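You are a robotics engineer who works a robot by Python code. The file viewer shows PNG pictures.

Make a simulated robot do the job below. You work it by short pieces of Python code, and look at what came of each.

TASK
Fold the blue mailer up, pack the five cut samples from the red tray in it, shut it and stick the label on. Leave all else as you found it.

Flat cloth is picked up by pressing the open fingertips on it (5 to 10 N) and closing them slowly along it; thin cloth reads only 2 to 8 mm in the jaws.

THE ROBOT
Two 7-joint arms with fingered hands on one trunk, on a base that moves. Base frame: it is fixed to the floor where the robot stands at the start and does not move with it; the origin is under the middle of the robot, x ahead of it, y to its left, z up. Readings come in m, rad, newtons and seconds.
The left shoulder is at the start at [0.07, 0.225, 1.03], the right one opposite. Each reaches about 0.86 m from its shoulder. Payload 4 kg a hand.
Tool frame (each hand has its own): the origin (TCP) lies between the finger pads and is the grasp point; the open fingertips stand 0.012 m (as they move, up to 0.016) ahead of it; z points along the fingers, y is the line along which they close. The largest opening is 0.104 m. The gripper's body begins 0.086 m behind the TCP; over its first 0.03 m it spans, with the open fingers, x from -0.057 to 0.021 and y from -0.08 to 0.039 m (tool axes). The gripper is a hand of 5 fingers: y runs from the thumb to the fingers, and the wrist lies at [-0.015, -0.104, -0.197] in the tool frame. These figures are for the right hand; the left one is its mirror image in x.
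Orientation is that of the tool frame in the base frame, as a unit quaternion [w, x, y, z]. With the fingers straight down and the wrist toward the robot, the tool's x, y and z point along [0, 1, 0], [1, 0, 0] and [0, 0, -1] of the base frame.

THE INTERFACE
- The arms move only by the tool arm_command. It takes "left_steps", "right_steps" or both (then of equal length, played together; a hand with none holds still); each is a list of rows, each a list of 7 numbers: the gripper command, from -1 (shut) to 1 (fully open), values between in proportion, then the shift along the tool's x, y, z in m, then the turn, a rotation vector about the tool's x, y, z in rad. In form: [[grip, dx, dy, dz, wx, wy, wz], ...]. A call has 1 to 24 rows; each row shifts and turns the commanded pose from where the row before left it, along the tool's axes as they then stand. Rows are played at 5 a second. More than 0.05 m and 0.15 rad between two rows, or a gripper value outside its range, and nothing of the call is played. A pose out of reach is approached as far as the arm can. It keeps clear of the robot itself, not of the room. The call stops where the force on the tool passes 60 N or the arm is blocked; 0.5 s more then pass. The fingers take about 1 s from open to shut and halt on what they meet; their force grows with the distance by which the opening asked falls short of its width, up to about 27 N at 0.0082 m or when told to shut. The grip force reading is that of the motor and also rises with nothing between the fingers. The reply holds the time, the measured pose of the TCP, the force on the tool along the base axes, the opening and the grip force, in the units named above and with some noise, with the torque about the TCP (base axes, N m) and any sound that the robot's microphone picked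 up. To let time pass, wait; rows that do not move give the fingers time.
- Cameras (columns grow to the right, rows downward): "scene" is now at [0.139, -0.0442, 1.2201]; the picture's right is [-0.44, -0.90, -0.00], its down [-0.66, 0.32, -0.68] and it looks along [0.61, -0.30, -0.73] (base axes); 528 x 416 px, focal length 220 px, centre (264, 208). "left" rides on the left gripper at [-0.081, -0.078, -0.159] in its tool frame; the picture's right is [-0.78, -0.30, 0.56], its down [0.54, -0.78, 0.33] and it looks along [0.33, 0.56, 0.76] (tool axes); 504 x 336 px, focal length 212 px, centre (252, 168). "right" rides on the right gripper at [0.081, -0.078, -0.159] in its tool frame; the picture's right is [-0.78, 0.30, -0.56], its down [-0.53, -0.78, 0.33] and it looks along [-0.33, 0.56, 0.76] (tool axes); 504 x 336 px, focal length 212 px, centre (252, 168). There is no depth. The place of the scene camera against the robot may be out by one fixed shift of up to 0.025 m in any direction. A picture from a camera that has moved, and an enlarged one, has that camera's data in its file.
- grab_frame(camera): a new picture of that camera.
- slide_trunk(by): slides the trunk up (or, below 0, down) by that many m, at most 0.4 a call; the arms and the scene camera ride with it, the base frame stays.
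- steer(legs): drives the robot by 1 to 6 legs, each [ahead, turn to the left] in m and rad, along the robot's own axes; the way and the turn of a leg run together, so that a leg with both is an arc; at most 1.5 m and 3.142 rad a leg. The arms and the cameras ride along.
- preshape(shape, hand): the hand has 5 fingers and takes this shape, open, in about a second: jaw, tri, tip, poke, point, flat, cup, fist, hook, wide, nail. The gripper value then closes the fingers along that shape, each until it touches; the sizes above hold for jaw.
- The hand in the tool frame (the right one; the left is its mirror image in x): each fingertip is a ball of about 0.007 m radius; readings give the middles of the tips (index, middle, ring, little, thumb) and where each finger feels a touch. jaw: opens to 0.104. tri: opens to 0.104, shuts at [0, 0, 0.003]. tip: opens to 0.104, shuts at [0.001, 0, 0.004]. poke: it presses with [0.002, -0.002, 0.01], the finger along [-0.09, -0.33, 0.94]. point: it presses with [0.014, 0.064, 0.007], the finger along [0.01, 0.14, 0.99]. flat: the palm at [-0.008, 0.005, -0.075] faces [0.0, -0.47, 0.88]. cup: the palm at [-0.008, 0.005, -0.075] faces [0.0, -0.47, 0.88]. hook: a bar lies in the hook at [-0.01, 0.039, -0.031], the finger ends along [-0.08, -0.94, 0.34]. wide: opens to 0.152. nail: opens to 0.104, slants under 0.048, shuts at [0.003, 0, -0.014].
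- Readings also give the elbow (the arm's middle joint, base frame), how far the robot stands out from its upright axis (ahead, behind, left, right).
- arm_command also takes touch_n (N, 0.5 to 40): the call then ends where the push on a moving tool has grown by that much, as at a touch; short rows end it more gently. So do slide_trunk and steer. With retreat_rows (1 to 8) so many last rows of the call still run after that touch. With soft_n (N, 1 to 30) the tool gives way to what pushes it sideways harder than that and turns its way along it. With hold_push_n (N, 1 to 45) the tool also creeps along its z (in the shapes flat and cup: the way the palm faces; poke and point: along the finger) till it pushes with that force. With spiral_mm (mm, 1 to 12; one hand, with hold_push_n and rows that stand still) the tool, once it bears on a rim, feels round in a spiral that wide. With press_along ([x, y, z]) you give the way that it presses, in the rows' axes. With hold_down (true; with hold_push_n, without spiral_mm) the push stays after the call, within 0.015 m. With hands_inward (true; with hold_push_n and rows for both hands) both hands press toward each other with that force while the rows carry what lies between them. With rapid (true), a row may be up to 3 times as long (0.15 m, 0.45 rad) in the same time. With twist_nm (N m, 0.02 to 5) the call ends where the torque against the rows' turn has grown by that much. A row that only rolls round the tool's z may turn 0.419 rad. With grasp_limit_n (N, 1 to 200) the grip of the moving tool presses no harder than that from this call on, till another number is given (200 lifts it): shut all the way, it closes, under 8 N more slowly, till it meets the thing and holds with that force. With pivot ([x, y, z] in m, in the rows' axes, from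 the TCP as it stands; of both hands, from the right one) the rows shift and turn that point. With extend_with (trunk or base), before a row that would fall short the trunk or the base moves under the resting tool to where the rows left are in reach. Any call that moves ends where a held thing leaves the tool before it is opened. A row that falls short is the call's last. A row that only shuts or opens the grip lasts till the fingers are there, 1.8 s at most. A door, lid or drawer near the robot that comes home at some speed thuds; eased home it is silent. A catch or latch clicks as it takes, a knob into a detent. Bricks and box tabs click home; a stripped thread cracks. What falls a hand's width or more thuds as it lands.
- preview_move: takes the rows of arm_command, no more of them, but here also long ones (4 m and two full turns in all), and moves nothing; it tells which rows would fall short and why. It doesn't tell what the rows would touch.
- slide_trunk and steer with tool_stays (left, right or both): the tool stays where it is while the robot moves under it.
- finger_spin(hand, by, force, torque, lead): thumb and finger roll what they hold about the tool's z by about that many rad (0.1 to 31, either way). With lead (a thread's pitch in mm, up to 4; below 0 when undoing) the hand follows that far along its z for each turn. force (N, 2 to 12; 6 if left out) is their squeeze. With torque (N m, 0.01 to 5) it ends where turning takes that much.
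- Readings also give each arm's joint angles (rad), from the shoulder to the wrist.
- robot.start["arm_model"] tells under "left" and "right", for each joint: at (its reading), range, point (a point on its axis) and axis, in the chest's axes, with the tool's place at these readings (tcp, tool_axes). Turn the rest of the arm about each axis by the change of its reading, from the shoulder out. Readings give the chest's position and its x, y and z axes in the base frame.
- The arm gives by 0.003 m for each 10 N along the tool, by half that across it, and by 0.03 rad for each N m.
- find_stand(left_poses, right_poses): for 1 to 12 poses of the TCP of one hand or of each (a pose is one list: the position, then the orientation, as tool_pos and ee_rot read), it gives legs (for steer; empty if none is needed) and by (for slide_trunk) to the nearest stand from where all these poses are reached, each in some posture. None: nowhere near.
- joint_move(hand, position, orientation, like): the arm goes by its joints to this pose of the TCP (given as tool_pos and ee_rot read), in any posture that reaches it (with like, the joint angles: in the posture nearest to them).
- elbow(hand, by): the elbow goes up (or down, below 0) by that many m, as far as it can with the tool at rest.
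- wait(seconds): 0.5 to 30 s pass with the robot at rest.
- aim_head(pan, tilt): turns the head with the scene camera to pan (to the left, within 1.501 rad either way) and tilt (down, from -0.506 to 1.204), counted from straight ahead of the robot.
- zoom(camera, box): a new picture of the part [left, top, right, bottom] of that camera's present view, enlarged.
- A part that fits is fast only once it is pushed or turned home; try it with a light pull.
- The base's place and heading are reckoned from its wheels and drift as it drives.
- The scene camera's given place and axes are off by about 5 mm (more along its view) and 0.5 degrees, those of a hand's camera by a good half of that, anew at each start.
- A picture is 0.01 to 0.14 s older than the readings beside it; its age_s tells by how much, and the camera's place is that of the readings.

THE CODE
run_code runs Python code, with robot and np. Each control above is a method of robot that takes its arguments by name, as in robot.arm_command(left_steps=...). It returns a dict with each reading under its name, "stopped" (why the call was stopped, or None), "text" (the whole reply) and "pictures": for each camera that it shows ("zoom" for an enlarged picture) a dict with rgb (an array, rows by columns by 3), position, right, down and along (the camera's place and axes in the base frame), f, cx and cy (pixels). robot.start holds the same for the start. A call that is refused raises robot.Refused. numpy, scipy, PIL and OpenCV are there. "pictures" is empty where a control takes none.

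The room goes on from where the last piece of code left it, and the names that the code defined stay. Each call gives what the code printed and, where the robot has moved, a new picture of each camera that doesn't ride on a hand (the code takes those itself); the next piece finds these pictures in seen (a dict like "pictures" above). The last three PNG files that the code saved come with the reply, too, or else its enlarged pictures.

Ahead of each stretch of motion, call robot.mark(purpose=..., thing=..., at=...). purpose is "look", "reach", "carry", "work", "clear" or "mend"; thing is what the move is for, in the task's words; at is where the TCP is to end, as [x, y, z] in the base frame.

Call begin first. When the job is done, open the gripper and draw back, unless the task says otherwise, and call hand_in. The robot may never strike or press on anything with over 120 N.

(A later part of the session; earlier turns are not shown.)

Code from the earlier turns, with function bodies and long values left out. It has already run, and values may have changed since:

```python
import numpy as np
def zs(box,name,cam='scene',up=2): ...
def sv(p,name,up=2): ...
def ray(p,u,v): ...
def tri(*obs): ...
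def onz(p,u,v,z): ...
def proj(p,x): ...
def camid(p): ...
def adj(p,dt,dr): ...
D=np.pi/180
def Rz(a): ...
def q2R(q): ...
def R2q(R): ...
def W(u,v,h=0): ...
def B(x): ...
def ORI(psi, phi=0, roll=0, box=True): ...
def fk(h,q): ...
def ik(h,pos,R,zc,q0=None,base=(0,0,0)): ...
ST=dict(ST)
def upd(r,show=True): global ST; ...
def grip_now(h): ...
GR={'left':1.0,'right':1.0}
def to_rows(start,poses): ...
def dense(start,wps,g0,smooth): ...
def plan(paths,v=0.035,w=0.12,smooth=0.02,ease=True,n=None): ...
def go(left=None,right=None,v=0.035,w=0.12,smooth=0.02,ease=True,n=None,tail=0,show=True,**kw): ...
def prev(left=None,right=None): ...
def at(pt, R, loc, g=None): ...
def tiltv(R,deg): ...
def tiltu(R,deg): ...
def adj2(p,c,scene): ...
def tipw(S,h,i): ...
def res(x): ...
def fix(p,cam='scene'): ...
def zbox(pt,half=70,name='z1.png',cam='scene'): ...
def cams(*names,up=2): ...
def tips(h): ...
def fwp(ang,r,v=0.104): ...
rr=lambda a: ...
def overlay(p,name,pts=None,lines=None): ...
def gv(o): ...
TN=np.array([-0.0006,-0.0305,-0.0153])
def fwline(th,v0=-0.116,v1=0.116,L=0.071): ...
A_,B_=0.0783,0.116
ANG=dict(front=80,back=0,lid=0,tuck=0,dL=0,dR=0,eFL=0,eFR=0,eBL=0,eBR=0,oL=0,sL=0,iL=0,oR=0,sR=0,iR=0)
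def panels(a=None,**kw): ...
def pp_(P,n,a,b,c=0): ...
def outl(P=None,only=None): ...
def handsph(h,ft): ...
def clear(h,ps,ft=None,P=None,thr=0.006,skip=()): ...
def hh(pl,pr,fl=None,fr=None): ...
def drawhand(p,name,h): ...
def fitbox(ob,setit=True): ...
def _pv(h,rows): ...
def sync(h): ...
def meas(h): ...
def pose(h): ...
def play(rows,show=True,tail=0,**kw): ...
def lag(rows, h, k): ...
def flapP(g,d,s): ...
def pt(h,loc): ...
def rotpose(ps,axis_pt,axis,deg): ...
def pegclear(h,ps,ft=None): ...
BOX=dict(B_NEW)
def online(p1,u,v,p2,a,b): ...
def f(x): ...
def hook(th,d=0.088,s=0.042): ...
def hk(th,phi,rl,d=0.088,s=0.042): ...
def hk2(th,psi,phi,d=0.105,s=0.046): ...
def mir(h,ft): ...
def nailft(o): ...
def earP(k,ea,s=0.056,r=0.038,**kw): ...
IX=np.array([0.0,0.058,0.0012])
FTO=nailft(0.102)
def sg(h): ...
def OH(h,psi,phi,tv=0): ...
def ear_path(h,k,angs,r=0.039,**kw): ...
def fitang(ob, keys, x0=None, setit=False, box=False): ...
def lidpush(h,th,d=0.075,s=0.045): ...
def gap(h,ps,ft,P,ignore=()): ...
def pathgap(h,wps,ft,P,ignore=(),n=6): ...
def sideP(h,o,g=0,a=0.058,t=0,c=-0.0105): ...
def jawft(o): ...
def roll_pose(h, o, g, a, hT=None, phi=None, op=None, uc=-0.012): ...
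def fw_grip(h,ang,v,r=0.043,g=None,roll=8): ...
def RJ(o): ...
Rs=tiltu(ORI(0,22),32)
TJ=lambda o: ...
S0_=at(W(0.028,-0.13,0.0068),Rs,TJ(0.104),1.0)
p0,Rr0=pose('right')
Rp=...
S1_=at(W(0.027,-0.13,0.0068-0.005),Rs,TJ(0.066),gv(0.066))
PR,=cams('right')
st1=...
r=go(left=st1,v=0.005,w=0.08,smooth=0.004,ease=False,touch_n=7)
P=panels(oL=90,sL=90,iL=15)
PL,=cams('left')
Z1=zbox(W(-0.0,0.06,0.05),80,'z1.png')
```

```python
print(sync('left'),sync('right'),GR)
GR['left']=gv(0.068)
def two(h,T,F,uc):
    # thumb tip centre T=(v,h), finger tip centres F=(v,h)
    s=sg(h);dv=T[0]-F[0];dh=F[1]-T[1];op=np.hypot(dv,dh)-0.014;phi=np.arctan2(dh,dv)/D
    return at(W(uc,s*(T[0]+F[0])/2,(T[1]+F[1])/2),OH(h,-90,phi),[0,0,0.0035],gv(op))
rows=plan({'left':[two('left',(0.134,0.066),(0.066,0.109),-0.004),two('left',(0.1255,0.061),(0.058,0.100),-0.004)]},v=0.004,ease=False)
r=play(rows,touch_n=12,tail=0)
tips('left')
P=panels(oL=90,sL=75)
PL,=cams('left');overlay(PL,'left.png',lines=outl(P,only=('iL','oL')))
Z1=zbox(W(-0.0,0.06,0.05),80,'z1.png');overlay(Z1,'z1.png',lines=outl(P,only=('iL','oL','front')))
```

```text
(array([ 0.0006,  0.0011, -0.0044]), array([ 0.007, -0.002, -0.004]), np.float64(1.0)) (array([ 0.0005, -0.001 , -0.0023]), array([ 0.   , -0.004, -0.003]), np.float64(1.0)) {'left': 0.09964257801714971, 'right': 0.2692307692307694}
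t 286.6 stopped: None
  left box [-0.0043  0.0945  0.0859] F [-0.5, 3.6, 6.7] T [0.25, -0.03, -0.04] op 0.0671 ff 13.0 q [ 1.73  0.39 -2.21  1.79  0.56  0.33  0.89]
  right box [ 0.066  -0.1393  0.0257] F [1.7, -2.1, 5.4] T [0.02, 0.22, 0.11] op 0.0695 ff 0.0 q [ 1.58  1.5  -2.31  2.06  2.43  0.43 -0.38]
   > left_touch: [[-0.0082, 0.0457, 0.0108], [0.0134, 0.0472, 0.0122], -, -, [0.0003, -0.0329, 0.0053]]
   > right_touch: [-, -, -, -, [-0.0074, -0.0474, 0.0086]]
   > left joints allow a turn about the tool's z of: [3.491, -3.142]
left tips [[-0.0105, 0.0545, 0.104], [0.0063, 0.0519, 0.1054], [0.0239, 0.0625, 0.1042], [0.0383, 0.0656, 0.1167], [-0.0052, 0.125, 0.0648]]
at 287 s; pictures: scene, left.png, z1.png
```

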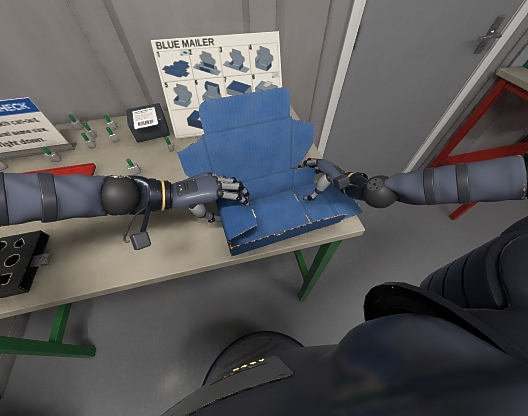

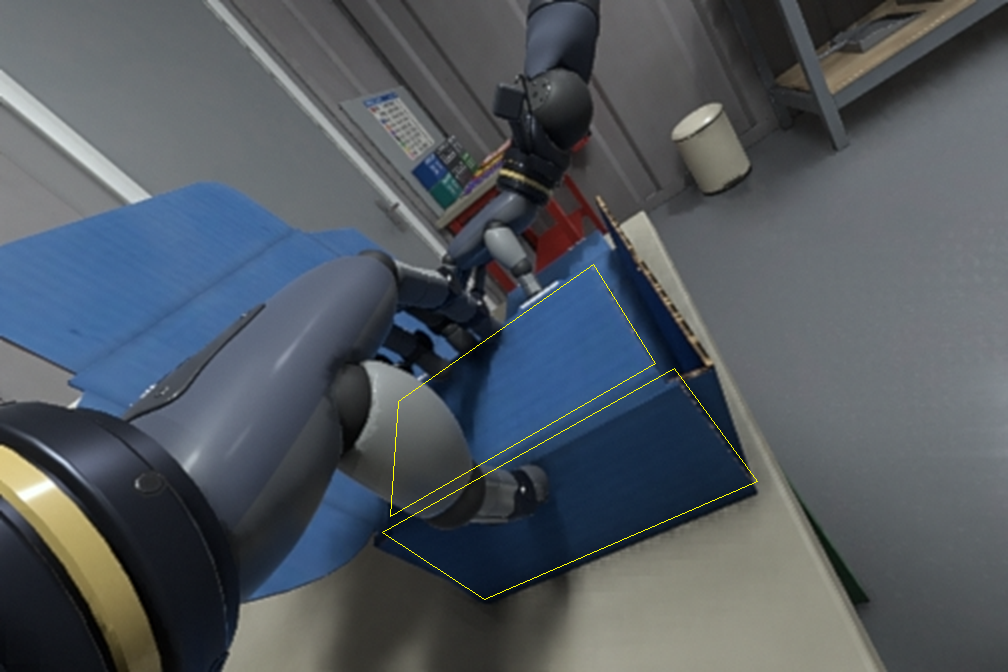

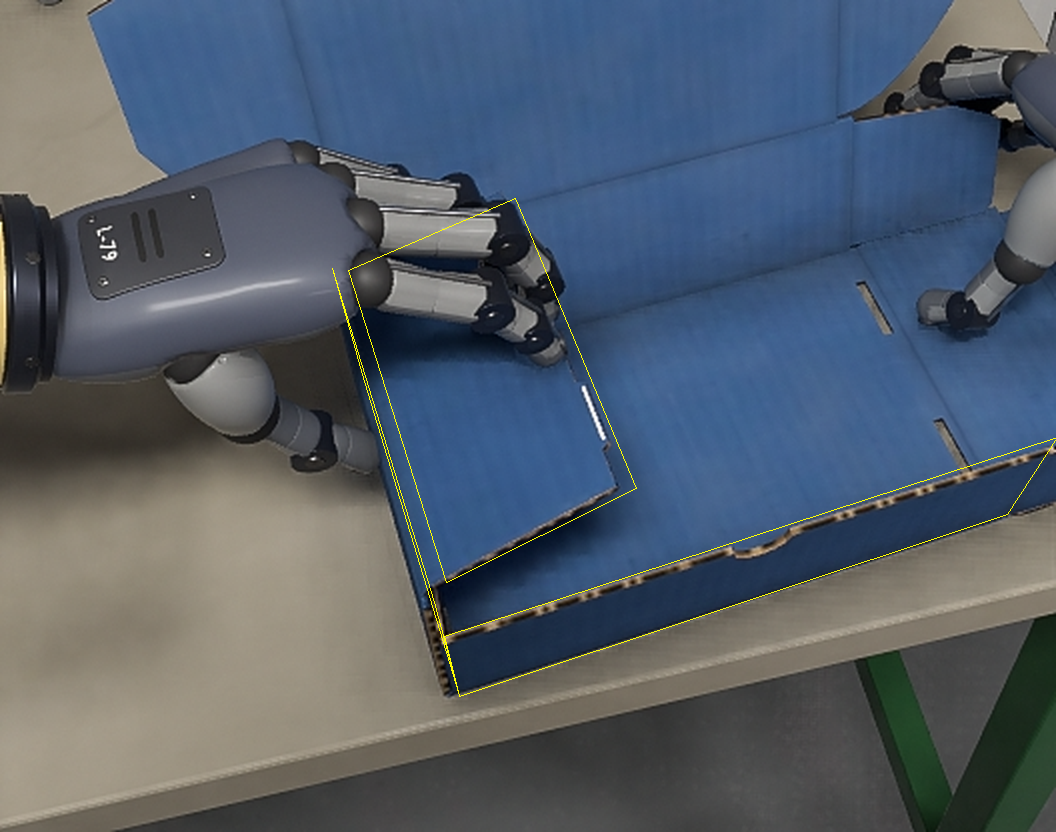

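```python
import inspect
print(IX,TN,FTO)
pl,pr,ps=cams('left','right','scene')
```

```text
[0.     0.058  0.0012] [-0.0006 -0.0305 -0.0153] [[0.0, 0.057999999999999996, 0.002], [0.0092, -0.0037, -0.044], [0.025, -0.007, -0.054], [0.0363, -0.008, -0.06], [0, -0.057999999999999996, 0.002]]
at 287 s; pictures: left.png, right.png, scene.png
```

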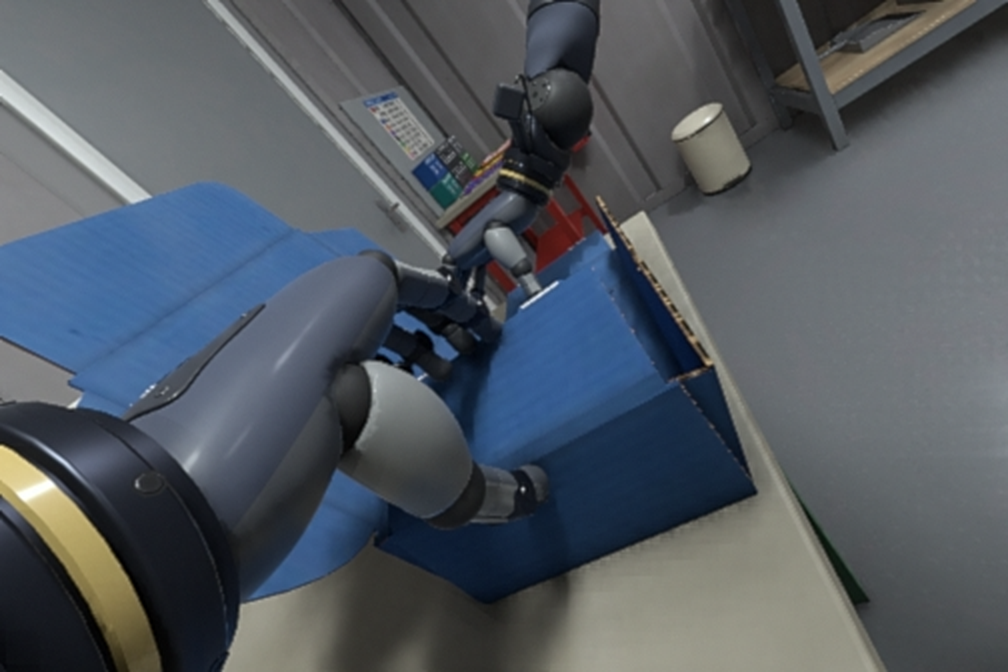

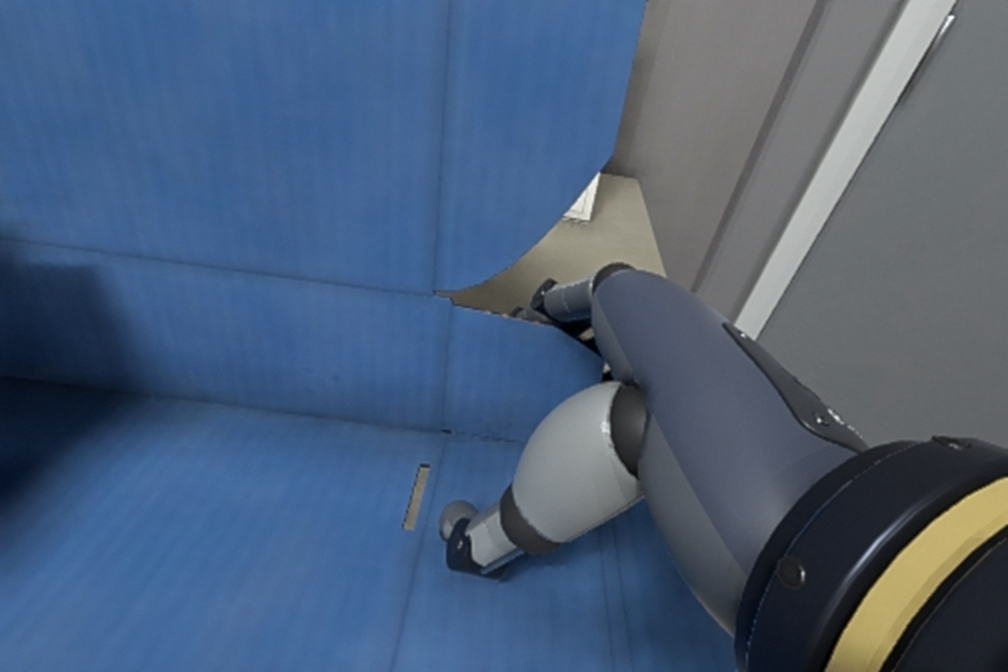

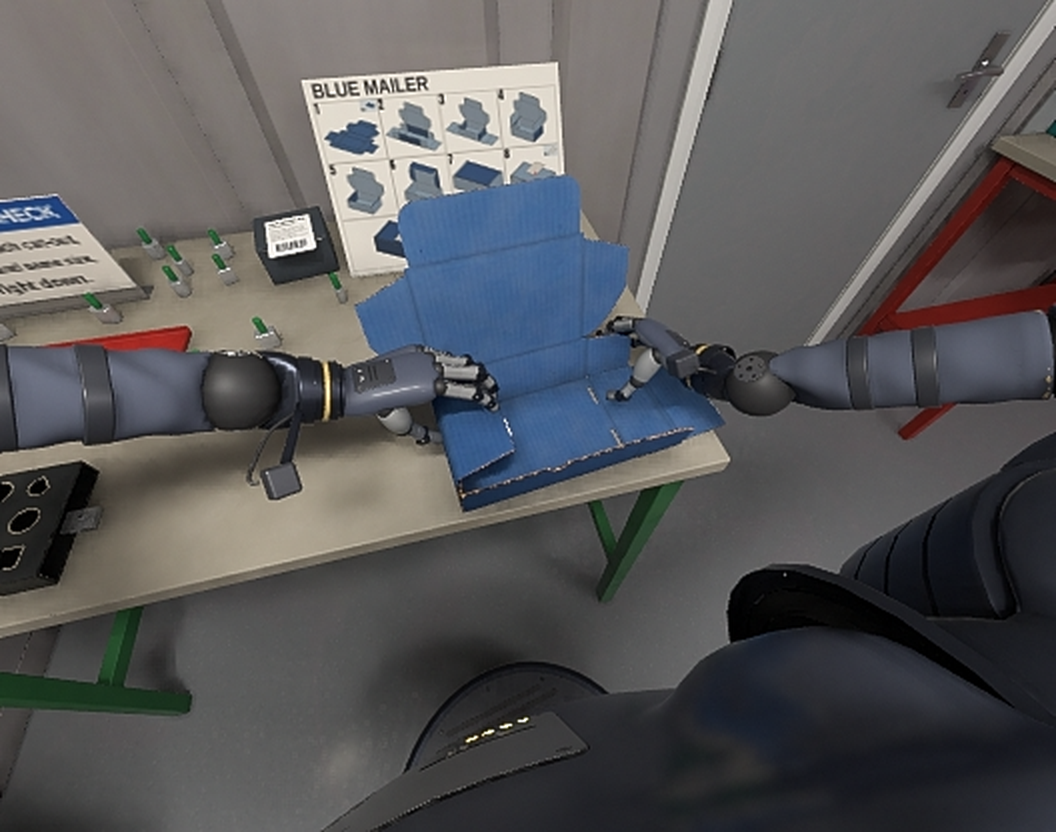

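```python
tips('left');print(B(pose('left')[0]),B(meas('left')[0]),ST['left_opening'])
ANG['oL']=90;ANG['front']=88;ANG['back']=85;ANG['eFL']=90;ANG['eBL']=90
RP=[]
for g,a,hT in [(88,.053,.056),(105,.052,.053),(130,.051,.046),(150,.05,.038),(165,.05,.031),(178,.05,.027)]:
    ps,P,op,phi=roll_pose('left',90,g,a,hT=hT,uc=-0.004);RP.append(ps)
    print(g,B(ps[0]).round(4),round(op,4),round(phi,1),clear('left',ps,jawft(max(op,0)),P), B(sideP('left',90,g,a)[0]).round(4))
prev(left=RP)
```

```text
left tips [[-0.0105, 0.0545, 0.104], [0.0063, 0.0519, 0.1054], [0.0239, 0.0625, 0.1042], [0.0383, 0.0656, 0.1167], [-0.0052, 0.125, 0.0648]]
[-0.004       0.09350097  0.08353053] [-0.00434833  0.09454328  0.08594972] 0.0671
88 [-0.004   0.0928  0.0752] 0.0614 25.2 eFL/thumbT:2 oL/thumb:5 oL/thumbT:1 iL/idx:4 iL/idxT:0 iL/mid:4 iL/midT:-0 iL/ringT:4 [0.     0.0574 0.0886]
105 [-0.004   0.0921  0.0659] 0.0572 15.8 eFL/thumb:5 eFL/thumbT:2 oL/thumb:4 oL/thumbT:1 iL/idx:4 iL/idxT:0 iL/mid:4 iL/midT:-0 iL/ringT:4 [-0.      0.0571  0.0727]
130 [-0.004   0.0951  0.0517] 0.0475 4.8 eFL/thumb:4 eFL/thumbT:2 oL/thumb:3 oL/thumbT:1 iL/idx:4 iL/idxT:0 iL/mid:4 iL/midT:-0 iL/ringT:3 [0.     0.0642 0.0513]
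150 [-0.004   0.1007  0.041 ] 0.0356 -0.1 eFL/thumb:4 eFL/thumbT:2 oL/thumb:3 oL/thumbT:0 iL/idx:4 iL/idxT:0 iL/mid:4 iL/midT:-0 iL/ringT:3 [-0.      0.0759  0.0379]
165 [-0.004   0.1062  0.0337] 0.0246 -0.8 eFL/thumb:4 eFL/thumbT:1 oL/thumb:3 oL/thumbT:0 iL/idx:3 iL/idxT:0 iL/mid:4 iL/midT:0 iL/ring:6 iL/ringT:2 [0.     0.0869 0.0304]
178 [-0.004   0.1116  0.0297] 0.0137 -1.2 eFL/thumb:4 eFL/thumbT:1 oL/thumb:3 oL/thumbT:0 iL/idx:3 iL/idxT:0 iL/mid:4 iL/midT:0 iL/ring:4 iL/ringT:2 iL/lit:5 iL/litT:4 [-0.      0.0978  0.0264]
every row is in reach
left fingertips at the last pose, as now bent (base frame): [[0.421, -0.122, 0.889], [0.438, -0.126, 0.889], [0.455, -0.118, 0.893], [0.47, -0.121, 0.905], [0.433, -0.041, 0.891]]
at 287 s; pictures: scene
```

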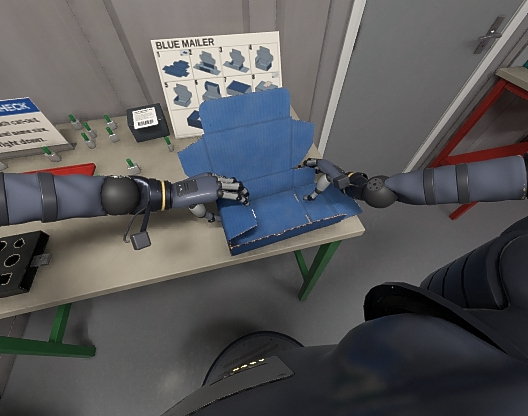

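```python
robot.mark(purpose='work',thing='left inner wall of the mailer',at=RP[-1][0].round(3).tolist())
r=go(left=RP[:2],v=0.008,w=0.08,touch_n=12,ease=False)
tips('left')
pl,=cams('left')
p=zbox(W(0,0.08,0.06),60,'z1.png')
```

```text
t 288.3 stopped: stopped in row 4 (left hand): the force on the tool changed by as much as was asked; the commanded pose now lies on the row's line, as far along as the tool got
  left box [-0.0035  0.0932  0.0775] F [-1.3, 1.7, 6.6] T [0.35, -0.02, 0.0] op 0.0626 ff 22.6 q [ 1.95  0.18 -2.38  1.78  0.59  0.27  1.08]
  right box [ 0.0658 -0.1393  0.0261] F [0.9, -0.9, 3.4] T [0.04, 0.12, -0.02] op 0.0725 ff 0.0 q [ 1.58  1.5  -2.31  2.06  2.43  0.43 -0.39]
   > left_touch: [[-0.0079, 0.0448, 0.0108], [0.014, 0.0458, 0.0121], -, -, [-0.0005, -0.0293, 0.0037]]
   > right_touch: [[0.0076, 0.0371, -0.0306], -, -, -, [-0.0056, -0.0499, 0.0087]]
   > left joints allow a turn about the tool's z of: [2.094, -2.967]
   > stopped in row 4 (left hand): the force on the tool changed by as much as was asked; the commanded pose now lies on the row's line, as far along as the tool got
left tips [[-0.0096, 0.0518, 0.0845], [0.0084, 0.0494, 0.0858], [0.0247, 0.0576, 0.0874], [0.0391, 0.0576, 0.1003], [-0.0035, 0.1255, 0.0648]]
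at 288 s; pictures: scene, left.png, z1.png
```

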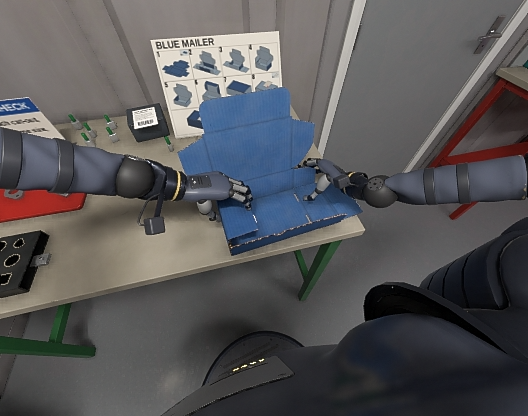

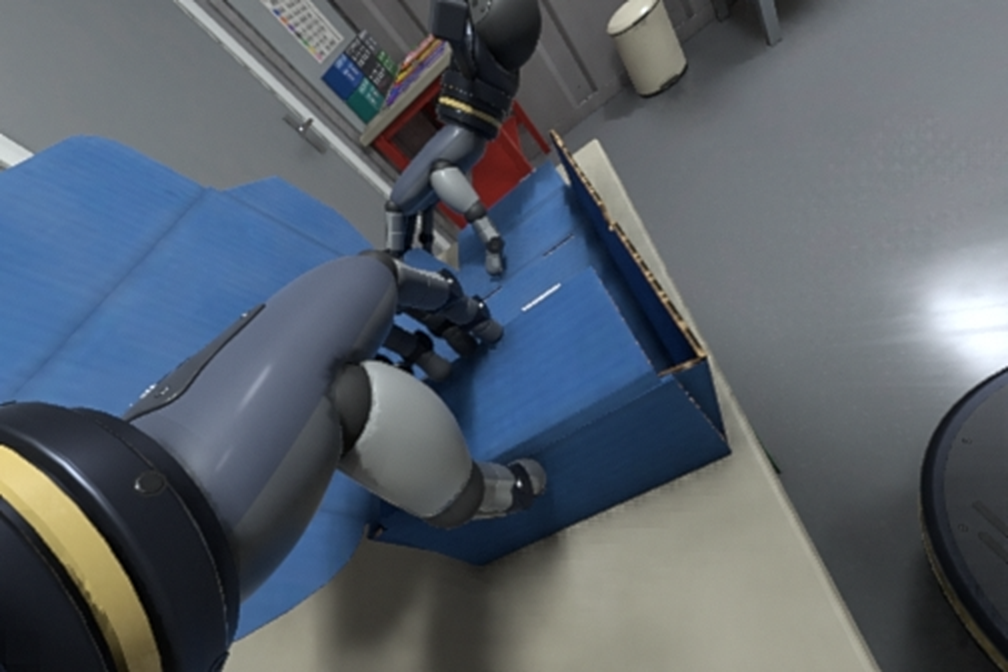

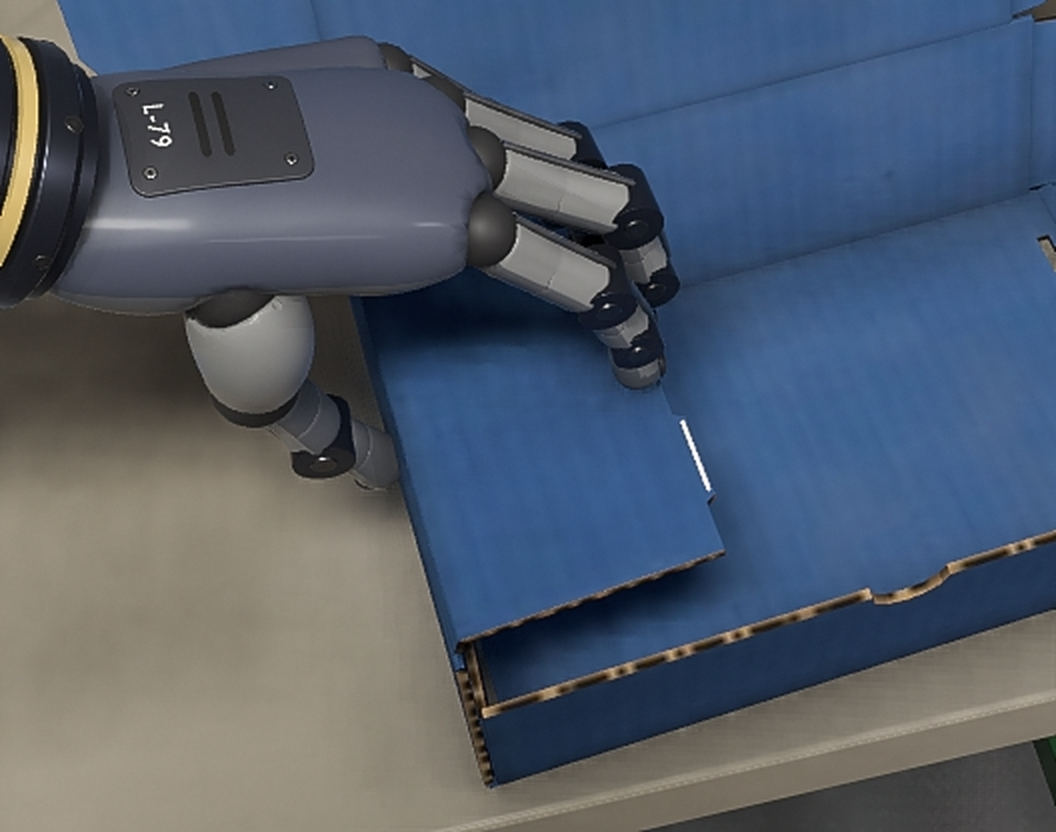

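```python
GR['left']=gv(0.061)
print(sync('left'),sync('right'),B(pose('left')[0]),B(pose('right')[0]))
def Fpos(g,a):return B(sideP('left',90,g,a)[0])[1:]
R2=[two('left',(0.1275,hT),Fpos(g,a),-0.004) for g,a,hT in [(110,.055,.059),(130,.054,.053)]]
for x in R2:print(B(x[0]).round(4),x[2])
r=go(left=R2,v=0.008,w=0.08,touch_n=14,ease=False)
tips('left')
pl,=cams('left')
p=zbox(W(0,0.08,0.06),60,'z1.png')
```

```text
(array([ 0.0006, -0.0012, -0.0022]), array([-0.005,  0.001, -0.002]), np.float64(1.0)) (array([ 0.0006, -0.0006, -0.0025]), array([ 0.001,  0.001, -0.001]), np.float64(1.0)) [-0.00272089  0.09206483  0.07533706] [ 0.06645269 -0.1398964   0.02360847]
[-0.004   0.0915  0.0665] 0.1388231585864521
[-0.004   0.0945  0.0547] -0.005421911744103003
t 289.8 stopped: None
  left box [-0.0044  0.0937  0.0603] F [-2.0, 1.5, 13.0] T [-0.38, 0.04, -0.04] op 0.0416 ff 5.8 q [ 2.14 -0.15 -2.56  1.7   0.52  0.31  1.43]
  right box [ 0.0642 -0.1399  0.0247] F [-1.2, 0.1, 2.3] T [0.04, 0.13, 0.0] op 0.067 ff 0.1 q [ 1.57  1.5  -2.32  2.06  2.42  0.43 -0.38]
   > left_touch: [[-0.0095, 0.0312, 0.0109], [0.012, 0.0305, 0.0121], -, -, [-0.0004, -0.017, 0.0018]]
   > right_touch: [[0.0062, 0.0387, -0.0319], -, -, -, [-0.0073, -0.0466, 0.0097]]
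   > left joints allow a turn about the tool's z of: [1.222, -1.571]
left tips [[-0.0108, 0.0637, 0.0545], [0.0067, 0.062, 0.0551], [0.0226, 0.0661, 0.0589], [0.0384, 0.0644, 0.0719], [-0.0056, 0.1153, 0.0601]]
at 290 s; pictures: scene, left.png, z1.png
```

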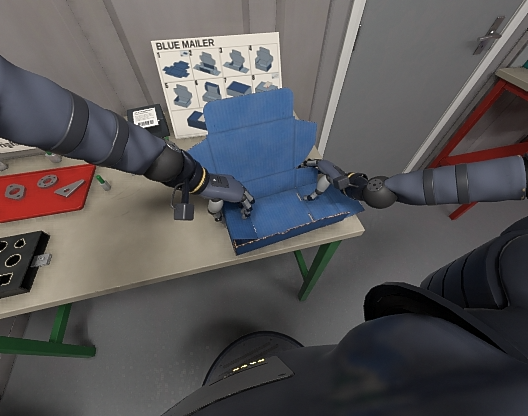

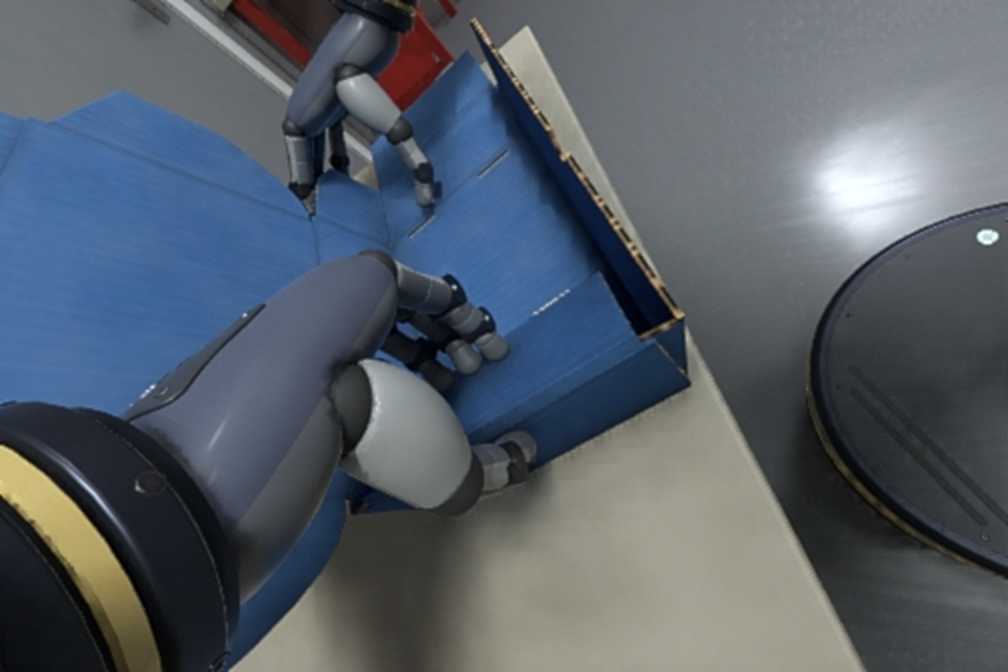

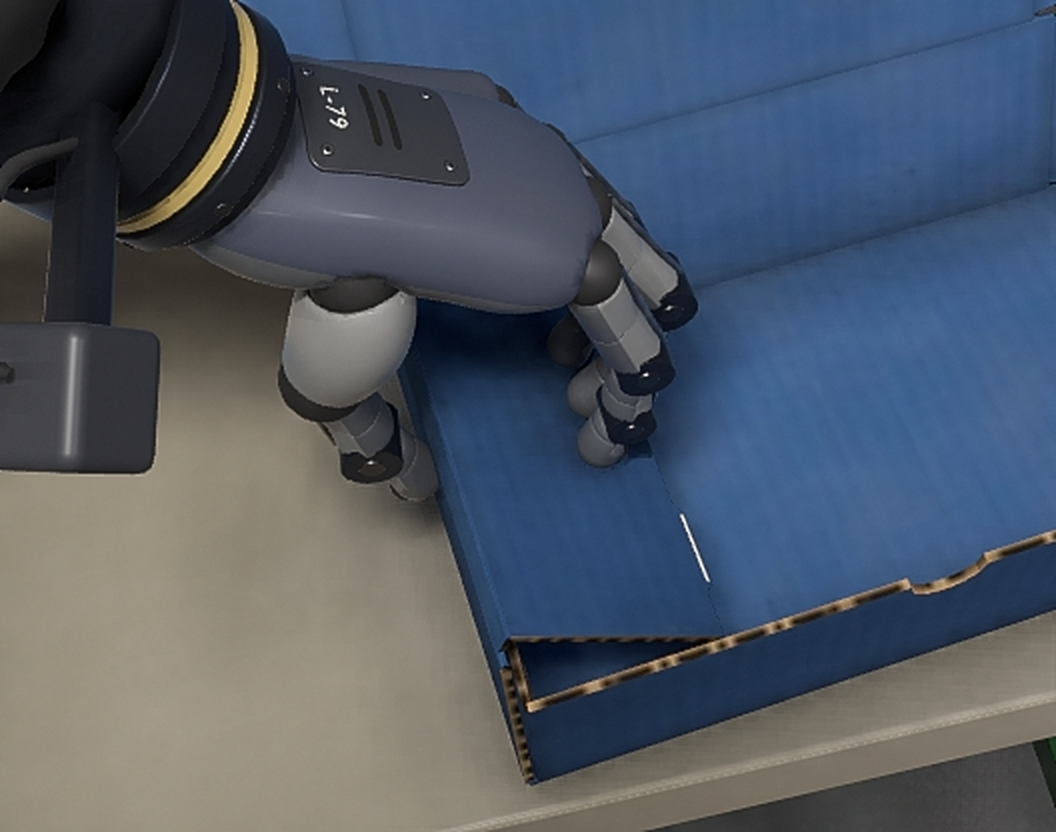

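```python
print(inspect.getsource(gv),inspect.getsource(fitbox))
pz=p
ob=[(pl,494,164,'base',-0.041,-0.112),(pl,690,384,'base',-A_-0.0015,B_,-0.0015),(pz,532,783,'base',-A_-0.0015,B_,-0.0015),
(pz,530,707,'front',0.071,B_-0.001,-0.0015),(pl,683,315,'front',0.071,B_-0.001,-0.0015),
(pl,600,272,'iL',0.0712,-0.0707,-0.003),(pz,720,637,'iL',0.0712,-0.0707,-0.003),
(pl,640,336,'iL',0,-0.073,-0.003),(pz,508,640,'iL',0,-0.073,-0.003),(pl,655,343,'oL',0.076,-0.0778,-0.003),(pz,1047,183,'base',A_,-B_)]
fitang(ob,['front','oL','sL','iL'],[85,90,70,50],box=True)
```

```text
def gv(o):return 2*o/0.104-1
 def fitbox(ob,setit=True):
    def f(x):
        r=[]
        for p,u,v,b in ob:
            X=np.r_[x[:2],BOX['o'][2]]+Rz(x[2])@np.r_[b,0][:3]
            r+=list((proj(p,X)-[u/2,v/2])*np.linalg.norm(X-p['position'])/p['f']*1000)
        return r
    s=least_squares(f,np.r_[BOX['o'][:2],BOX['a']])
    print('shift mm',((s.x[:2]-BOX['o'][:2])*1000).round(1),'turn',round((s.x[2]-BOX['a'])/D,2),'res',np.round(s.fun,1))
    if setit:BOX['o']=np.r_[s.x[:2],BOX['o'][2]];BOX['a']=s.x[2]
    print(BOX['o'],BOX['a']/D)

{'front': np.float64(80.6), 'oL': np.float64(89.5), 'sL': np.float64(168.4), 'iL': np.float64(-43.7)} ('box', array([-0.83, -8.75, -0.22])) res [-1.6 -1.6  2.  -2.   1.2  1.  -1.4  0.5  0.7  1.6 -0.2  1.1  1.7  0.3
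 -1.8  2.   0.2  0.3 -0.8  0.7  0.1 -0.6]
at 290 s; pictures: none, as the robot has not moved
```

```python
fitang(ob,['front','oL','sL','iL'],[85,90,70,50],box=True,setit=True)
ANG.update(sL=80,iL=45)
z1=zs([120,200,270,300],'z1.png','left');z2=zs([270,110,380,210],'z2.png','left');z3=zs([205,165,285,228],'z3.png','scene')
```

```text
{'front': np.float64(80.6), 'oL': np.float64(89.5), 'sL': np.float64(168.4), 'iL': np.float64(-43.7)} ('box', array([-0.83, -8.75, -0.22])) res [-1.6 -1.6  2.  -2.   1.2  1.  -1.4  0.5  0.7  1.6 -0.2  1.1  1.7  0.3
 -1.8  2.   0.2  0.3 -0.8  0.7  0.1 -0.6]
at 290 s; pictures: z1.png, z2.png, z3.png
```

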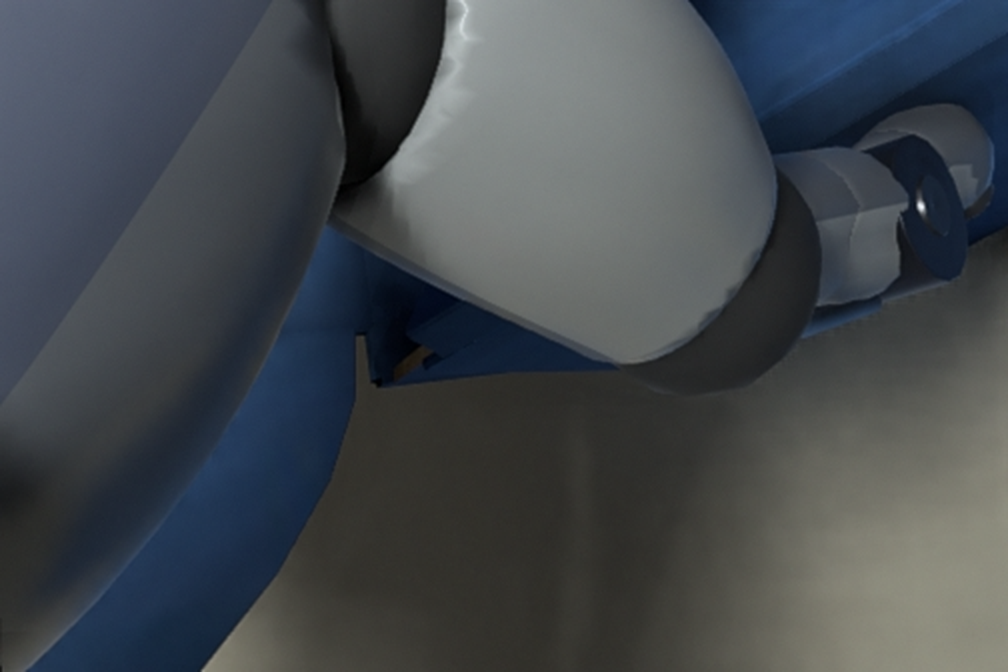

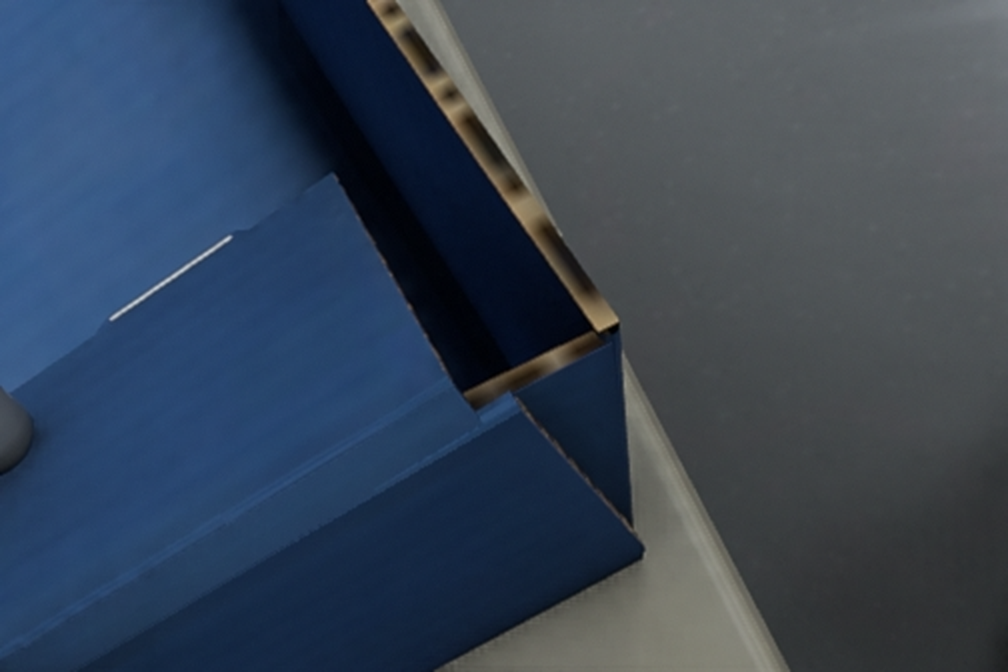

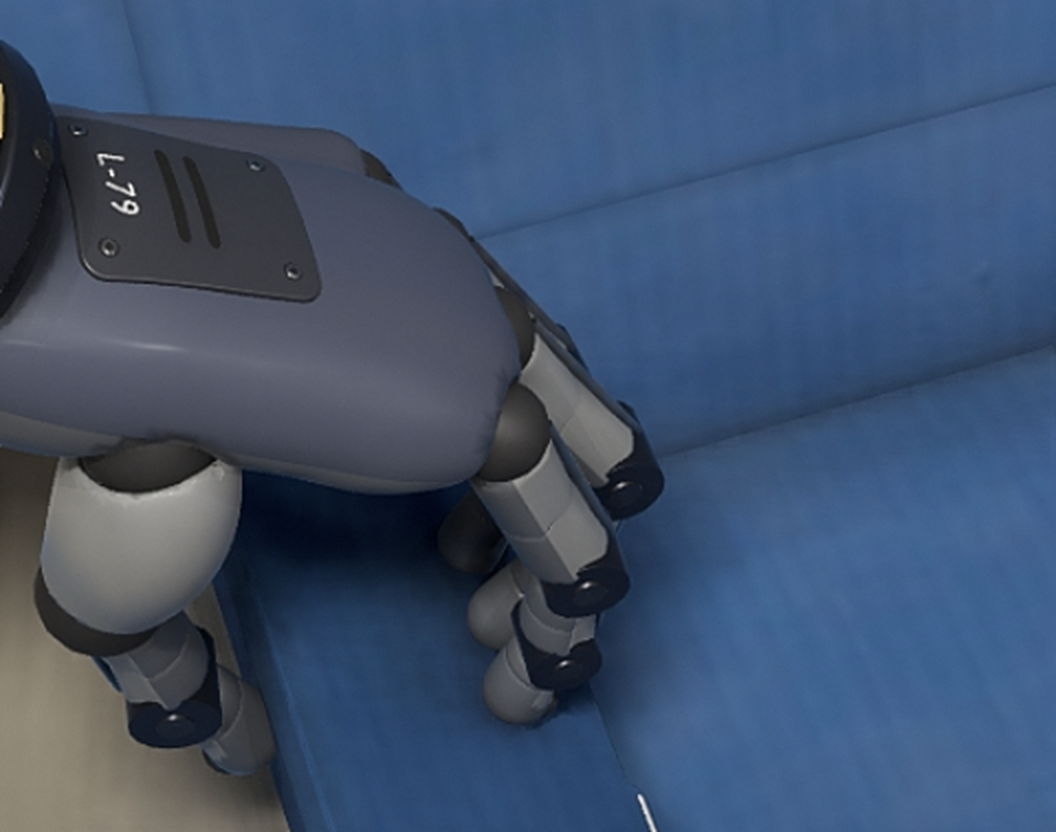

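```python
tips('left');print(B(pose('left')[0]))
R2=[two('left',(0.1275,hT),Fpos(g,a),-0.004) for g,a,hT in [(145,.051,.046),(160,.05,.036)]]
for x in R2:print(B(x[0]).round(4),x[2])
prev(left=R2)
r=go(left=R2,v=0.007,w=0.08,touch_n=10,ease=False)
tips('left')
pl,=cams('left')
p=zbox(W(0,0.08,0.06),60,'z1.png')
```

```text
left tips [[-0.0109, 0.0724, 0.0545], [0.0066, 0.0708, 0.0551], [0.0225, 0.075, 0.0589], [0.0383, 0.0733, 0.0719], [-0.0059, 0.124, 0.0601]]
[-0.00417412  0.10326478  0.05466101]
[-0.004   0.0995  0.0466] -0.19900430033448524
[-0.004   0.105   0.0378] -0.41159479181860037
every row is in reach
left fingertips at the last pose, as now bent (base frame): [[0.421, -0.122, 0.895], [0.438, -0.125, 0.895], [0.455, -0.122, 0.899], [0.47, -0.126, 0.911], [0.43, -0.071, 0.901]]
t 290.9 stopped: stopped in row 3 (left hand): the force on the tool changed by as much as was asked; the commanded pose now lies on the row's line, as far along as the tool got
  left box [-0.0028  0.1009  0.0589] F [0.0, -0.2, 2.5] T [-0.21, -0.01, -0.01] op 0.0423 ff 5.4 q [ 2.13 -0.15 -2.55  1.7   0.47  0.3   1.48]
  right box [ 0.067  -0.1301  0.0243] F [0.9, -0.2, 3.6] T [-0.02, 0.08, 0.06] op 0.0642 ff 0.1 q [ 1.58  1.5  -2.31  2.06  2.43  0.43 -0.39]
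   > left_touch: [[-0.0083, 0.029, 0.0105], [0.012, 0.031, 0.0114], [0.0314, 0.026, 0.0082], -, [0.0003, -0.0199, 0.0023]]
   > right_touch: [[0.0076, 0.0387, -0.0329], -, -, -, [-0.0045, -0.0424, 0.0112]]
   > left joints allow a turn about the tool's z of: [1.222, -1.222]
   > stopped in row 3 (left hand): the force on the tool changed by as much as was asked; the commanded pose now lies on the row's line, as far along as the tool got
left tips [[-0.0086, 0.0727, 0.0532], [0.0084, 0.0692, 0.0535], [0.0247, 0.0755, 0.0578], [0.0403, 0.0723, 0.0695], [-0.003, 0.1254, 0.0577]]
at 291 s; pictures: scene, left.png, z1.png
```

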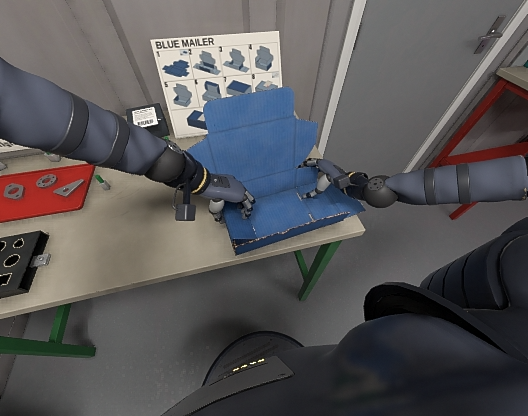

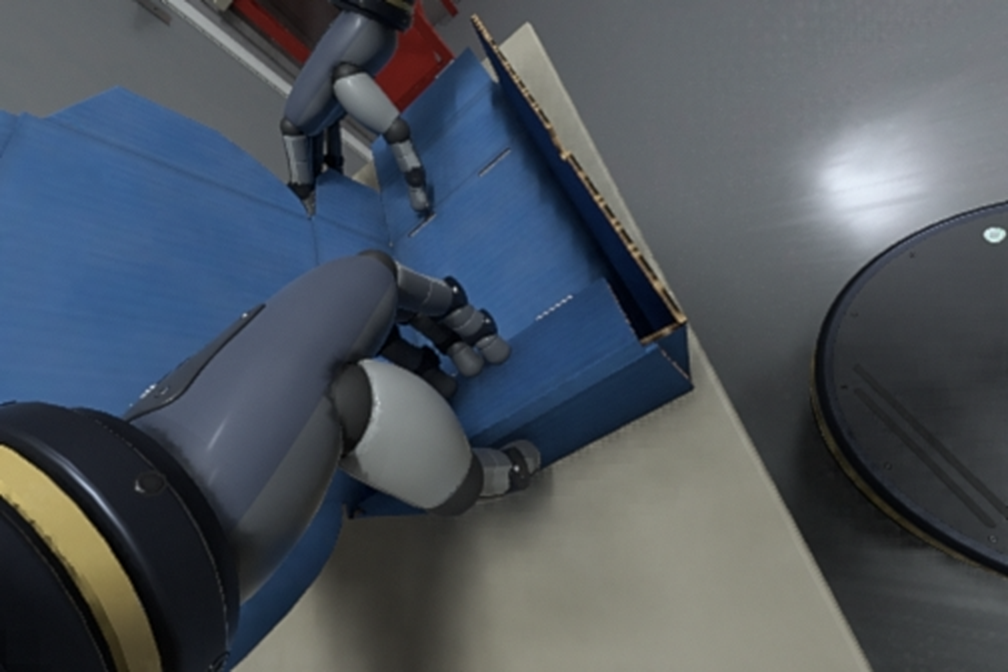

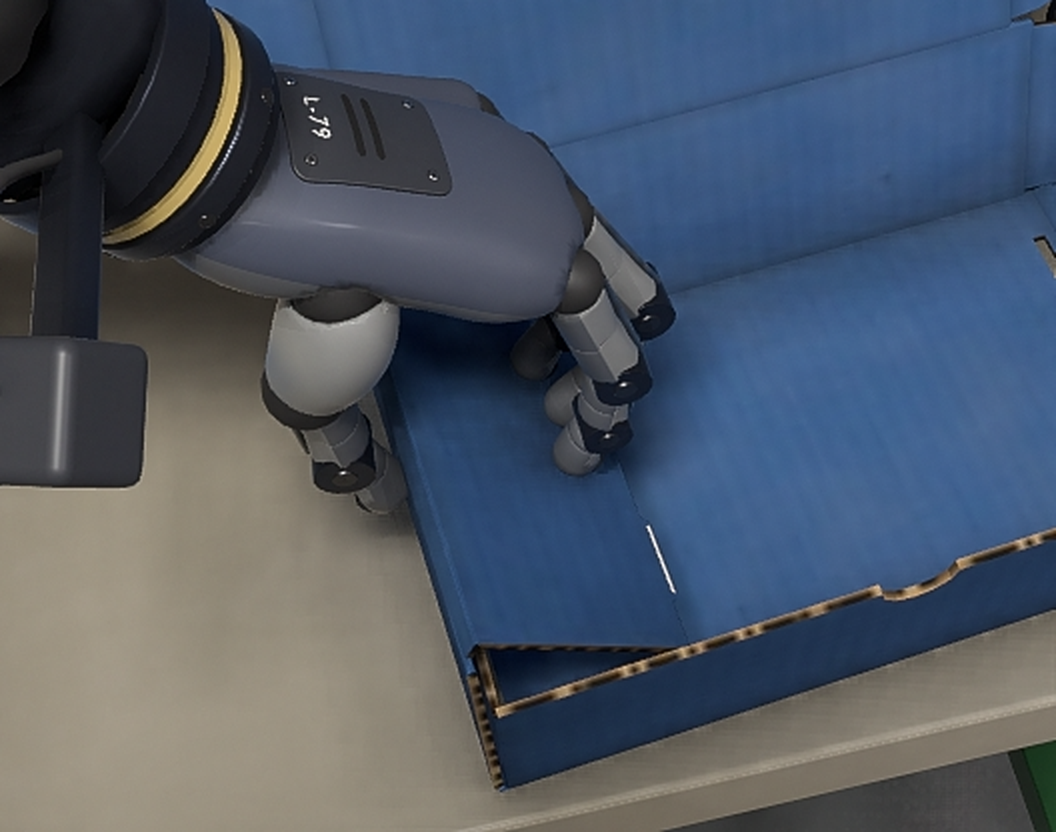

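```python
GR['left']=gv(0.042)
R2=[two('left',(0.1275,hT),Fpos(g,a),-0.004) for g,a,hT in [(147,.050,.045),(162,.05,.035)]]
r=go(left=R2,v=0.007,w=0.08,touch_n=18,ease=False)
tips('left')
pl,=cams('left')
p=zbox(W(0,0.08,0.06),60,'z1.png')
```

```text
t 292.2 stopped: stopped in row 3 (left hand): the force on the tool changed by as much as was asked; the commanded pose now lies on the row's line, as far along as the tool got
  left box [-0.0023  0.1007  0.0545] F [0.6, 1.2, 5.8] T [-0.16, -0.03, 0.01] op 0.0409 ff 4.8 q [ 2.12 -0.15 -2.54  1.7   0.43  0.28  1.51]
  right box [ 0.0675 -0.1308  0.0251] F [1.0, -1.3, 4.3] T [-0.01, 0.12, 0.02] op 0.0692 ff 0.0 q [ 1.58  1.5  -2.31  2.06  2.43  0.43 -0.39]
   > left_touch: [[-0.0068, 0.0265, 0.0085], [0.0125, 0.0298, 0.0122], [0.0311, 0.0261, 0.008], -, [0.0, -0.0194, 0.0033]]
   > right_touch: [[0.0072, 0.0379, -0.0324], -, -, -, [-0.005, -0.0459, 0.0111]]
   > left joints allow a turn about the tool's z of: [1.222, -1.222]
   > stopped in row 3 (left hand): the force on the tool changed by as much as was asked; the commanded pose now lies on the row's line, as far along as the tool got
left tips [[-0.0079, 0.0724, 0.0486], [0.0087, 0.0701, 0.0492], [0.0253, 0.0754, 0.0534], [0.0409, 0.0722, 0.0651], [-0.0026, 0.1252, 0.0534]]
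at 292 s; pictures: scene, left.png, z1.png
```

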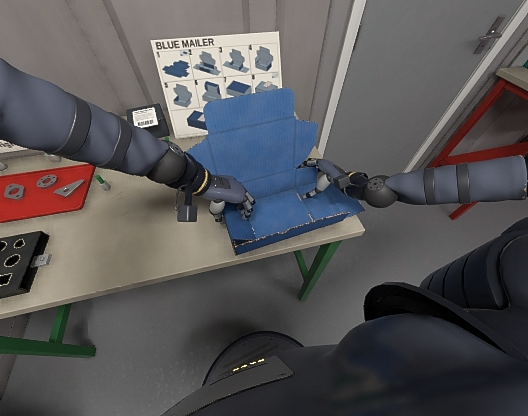

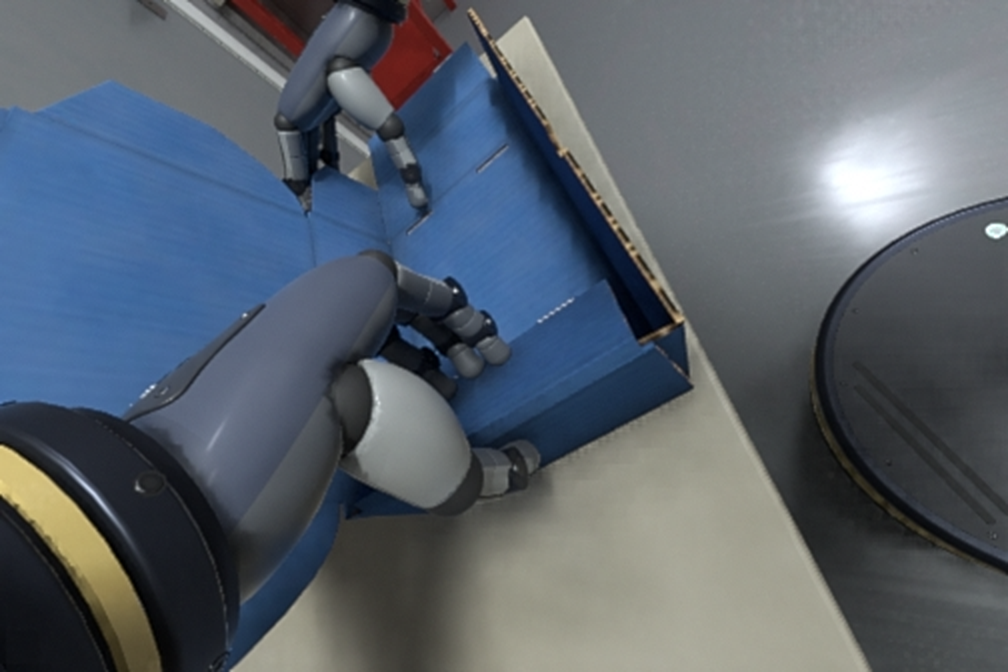

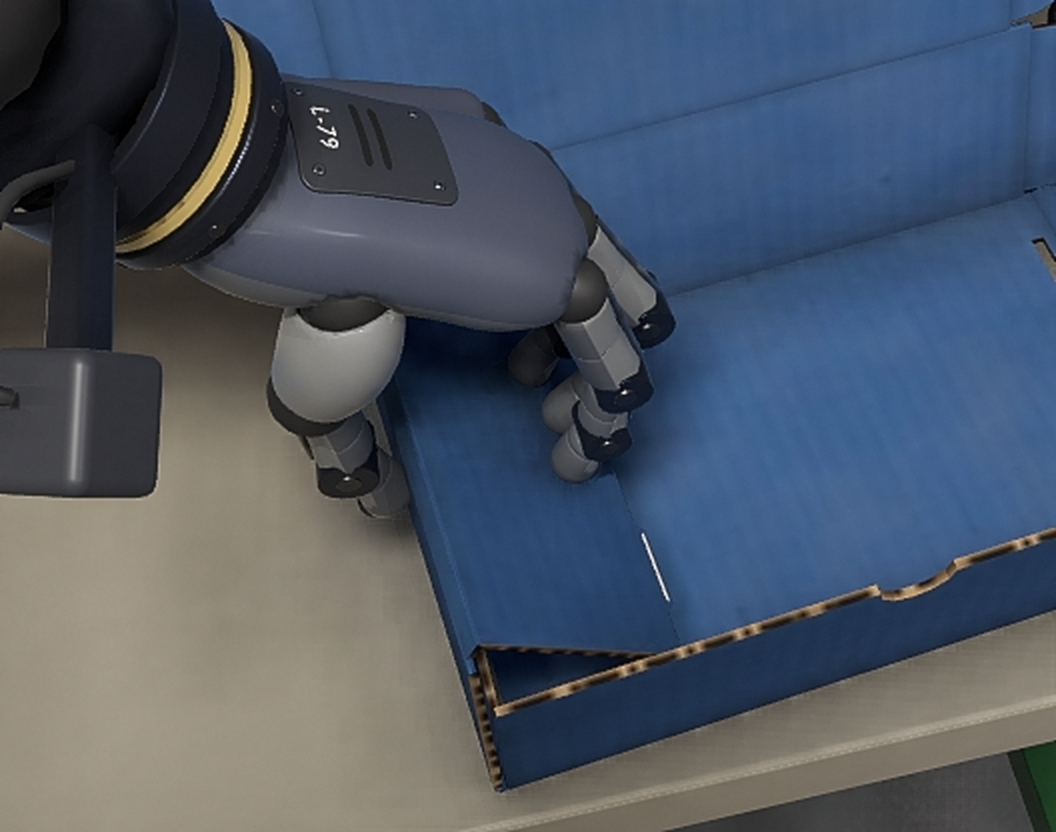

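```python
print(ST['left_fingertips'],ST['left_touch'] if 'left_touch' in ST else '')
pr,=cams('right')
pz=zbox(W(0.03,0,0.14),95,'z1.png')
overlay(pz,'z1.png',lines=outl(panels()) )
overlay(pr,'z2.png',lines=outl(panels()) )
pz2=zbox(W(-0.075,0.11,0.06),22,'z3.png')
```

```text
[[-0.0059, 0.0285, 0.0043], [0.0107, 0.0309, 0.0037], [0.0274, 0.0256, -0.0001], [0.043, 0.0283, -0.0119], [0.0, -0.0244, 0.0025]] [[-0.0068, 0.0265, 0.0085], [0.0125, 0.0298, 0.0122], [0.0311, 0.0261, 0.008], None, [0.0, -0.0194, 0.0033]]
at 292 s; pictures: z1.png, z2.png, z3.png
```

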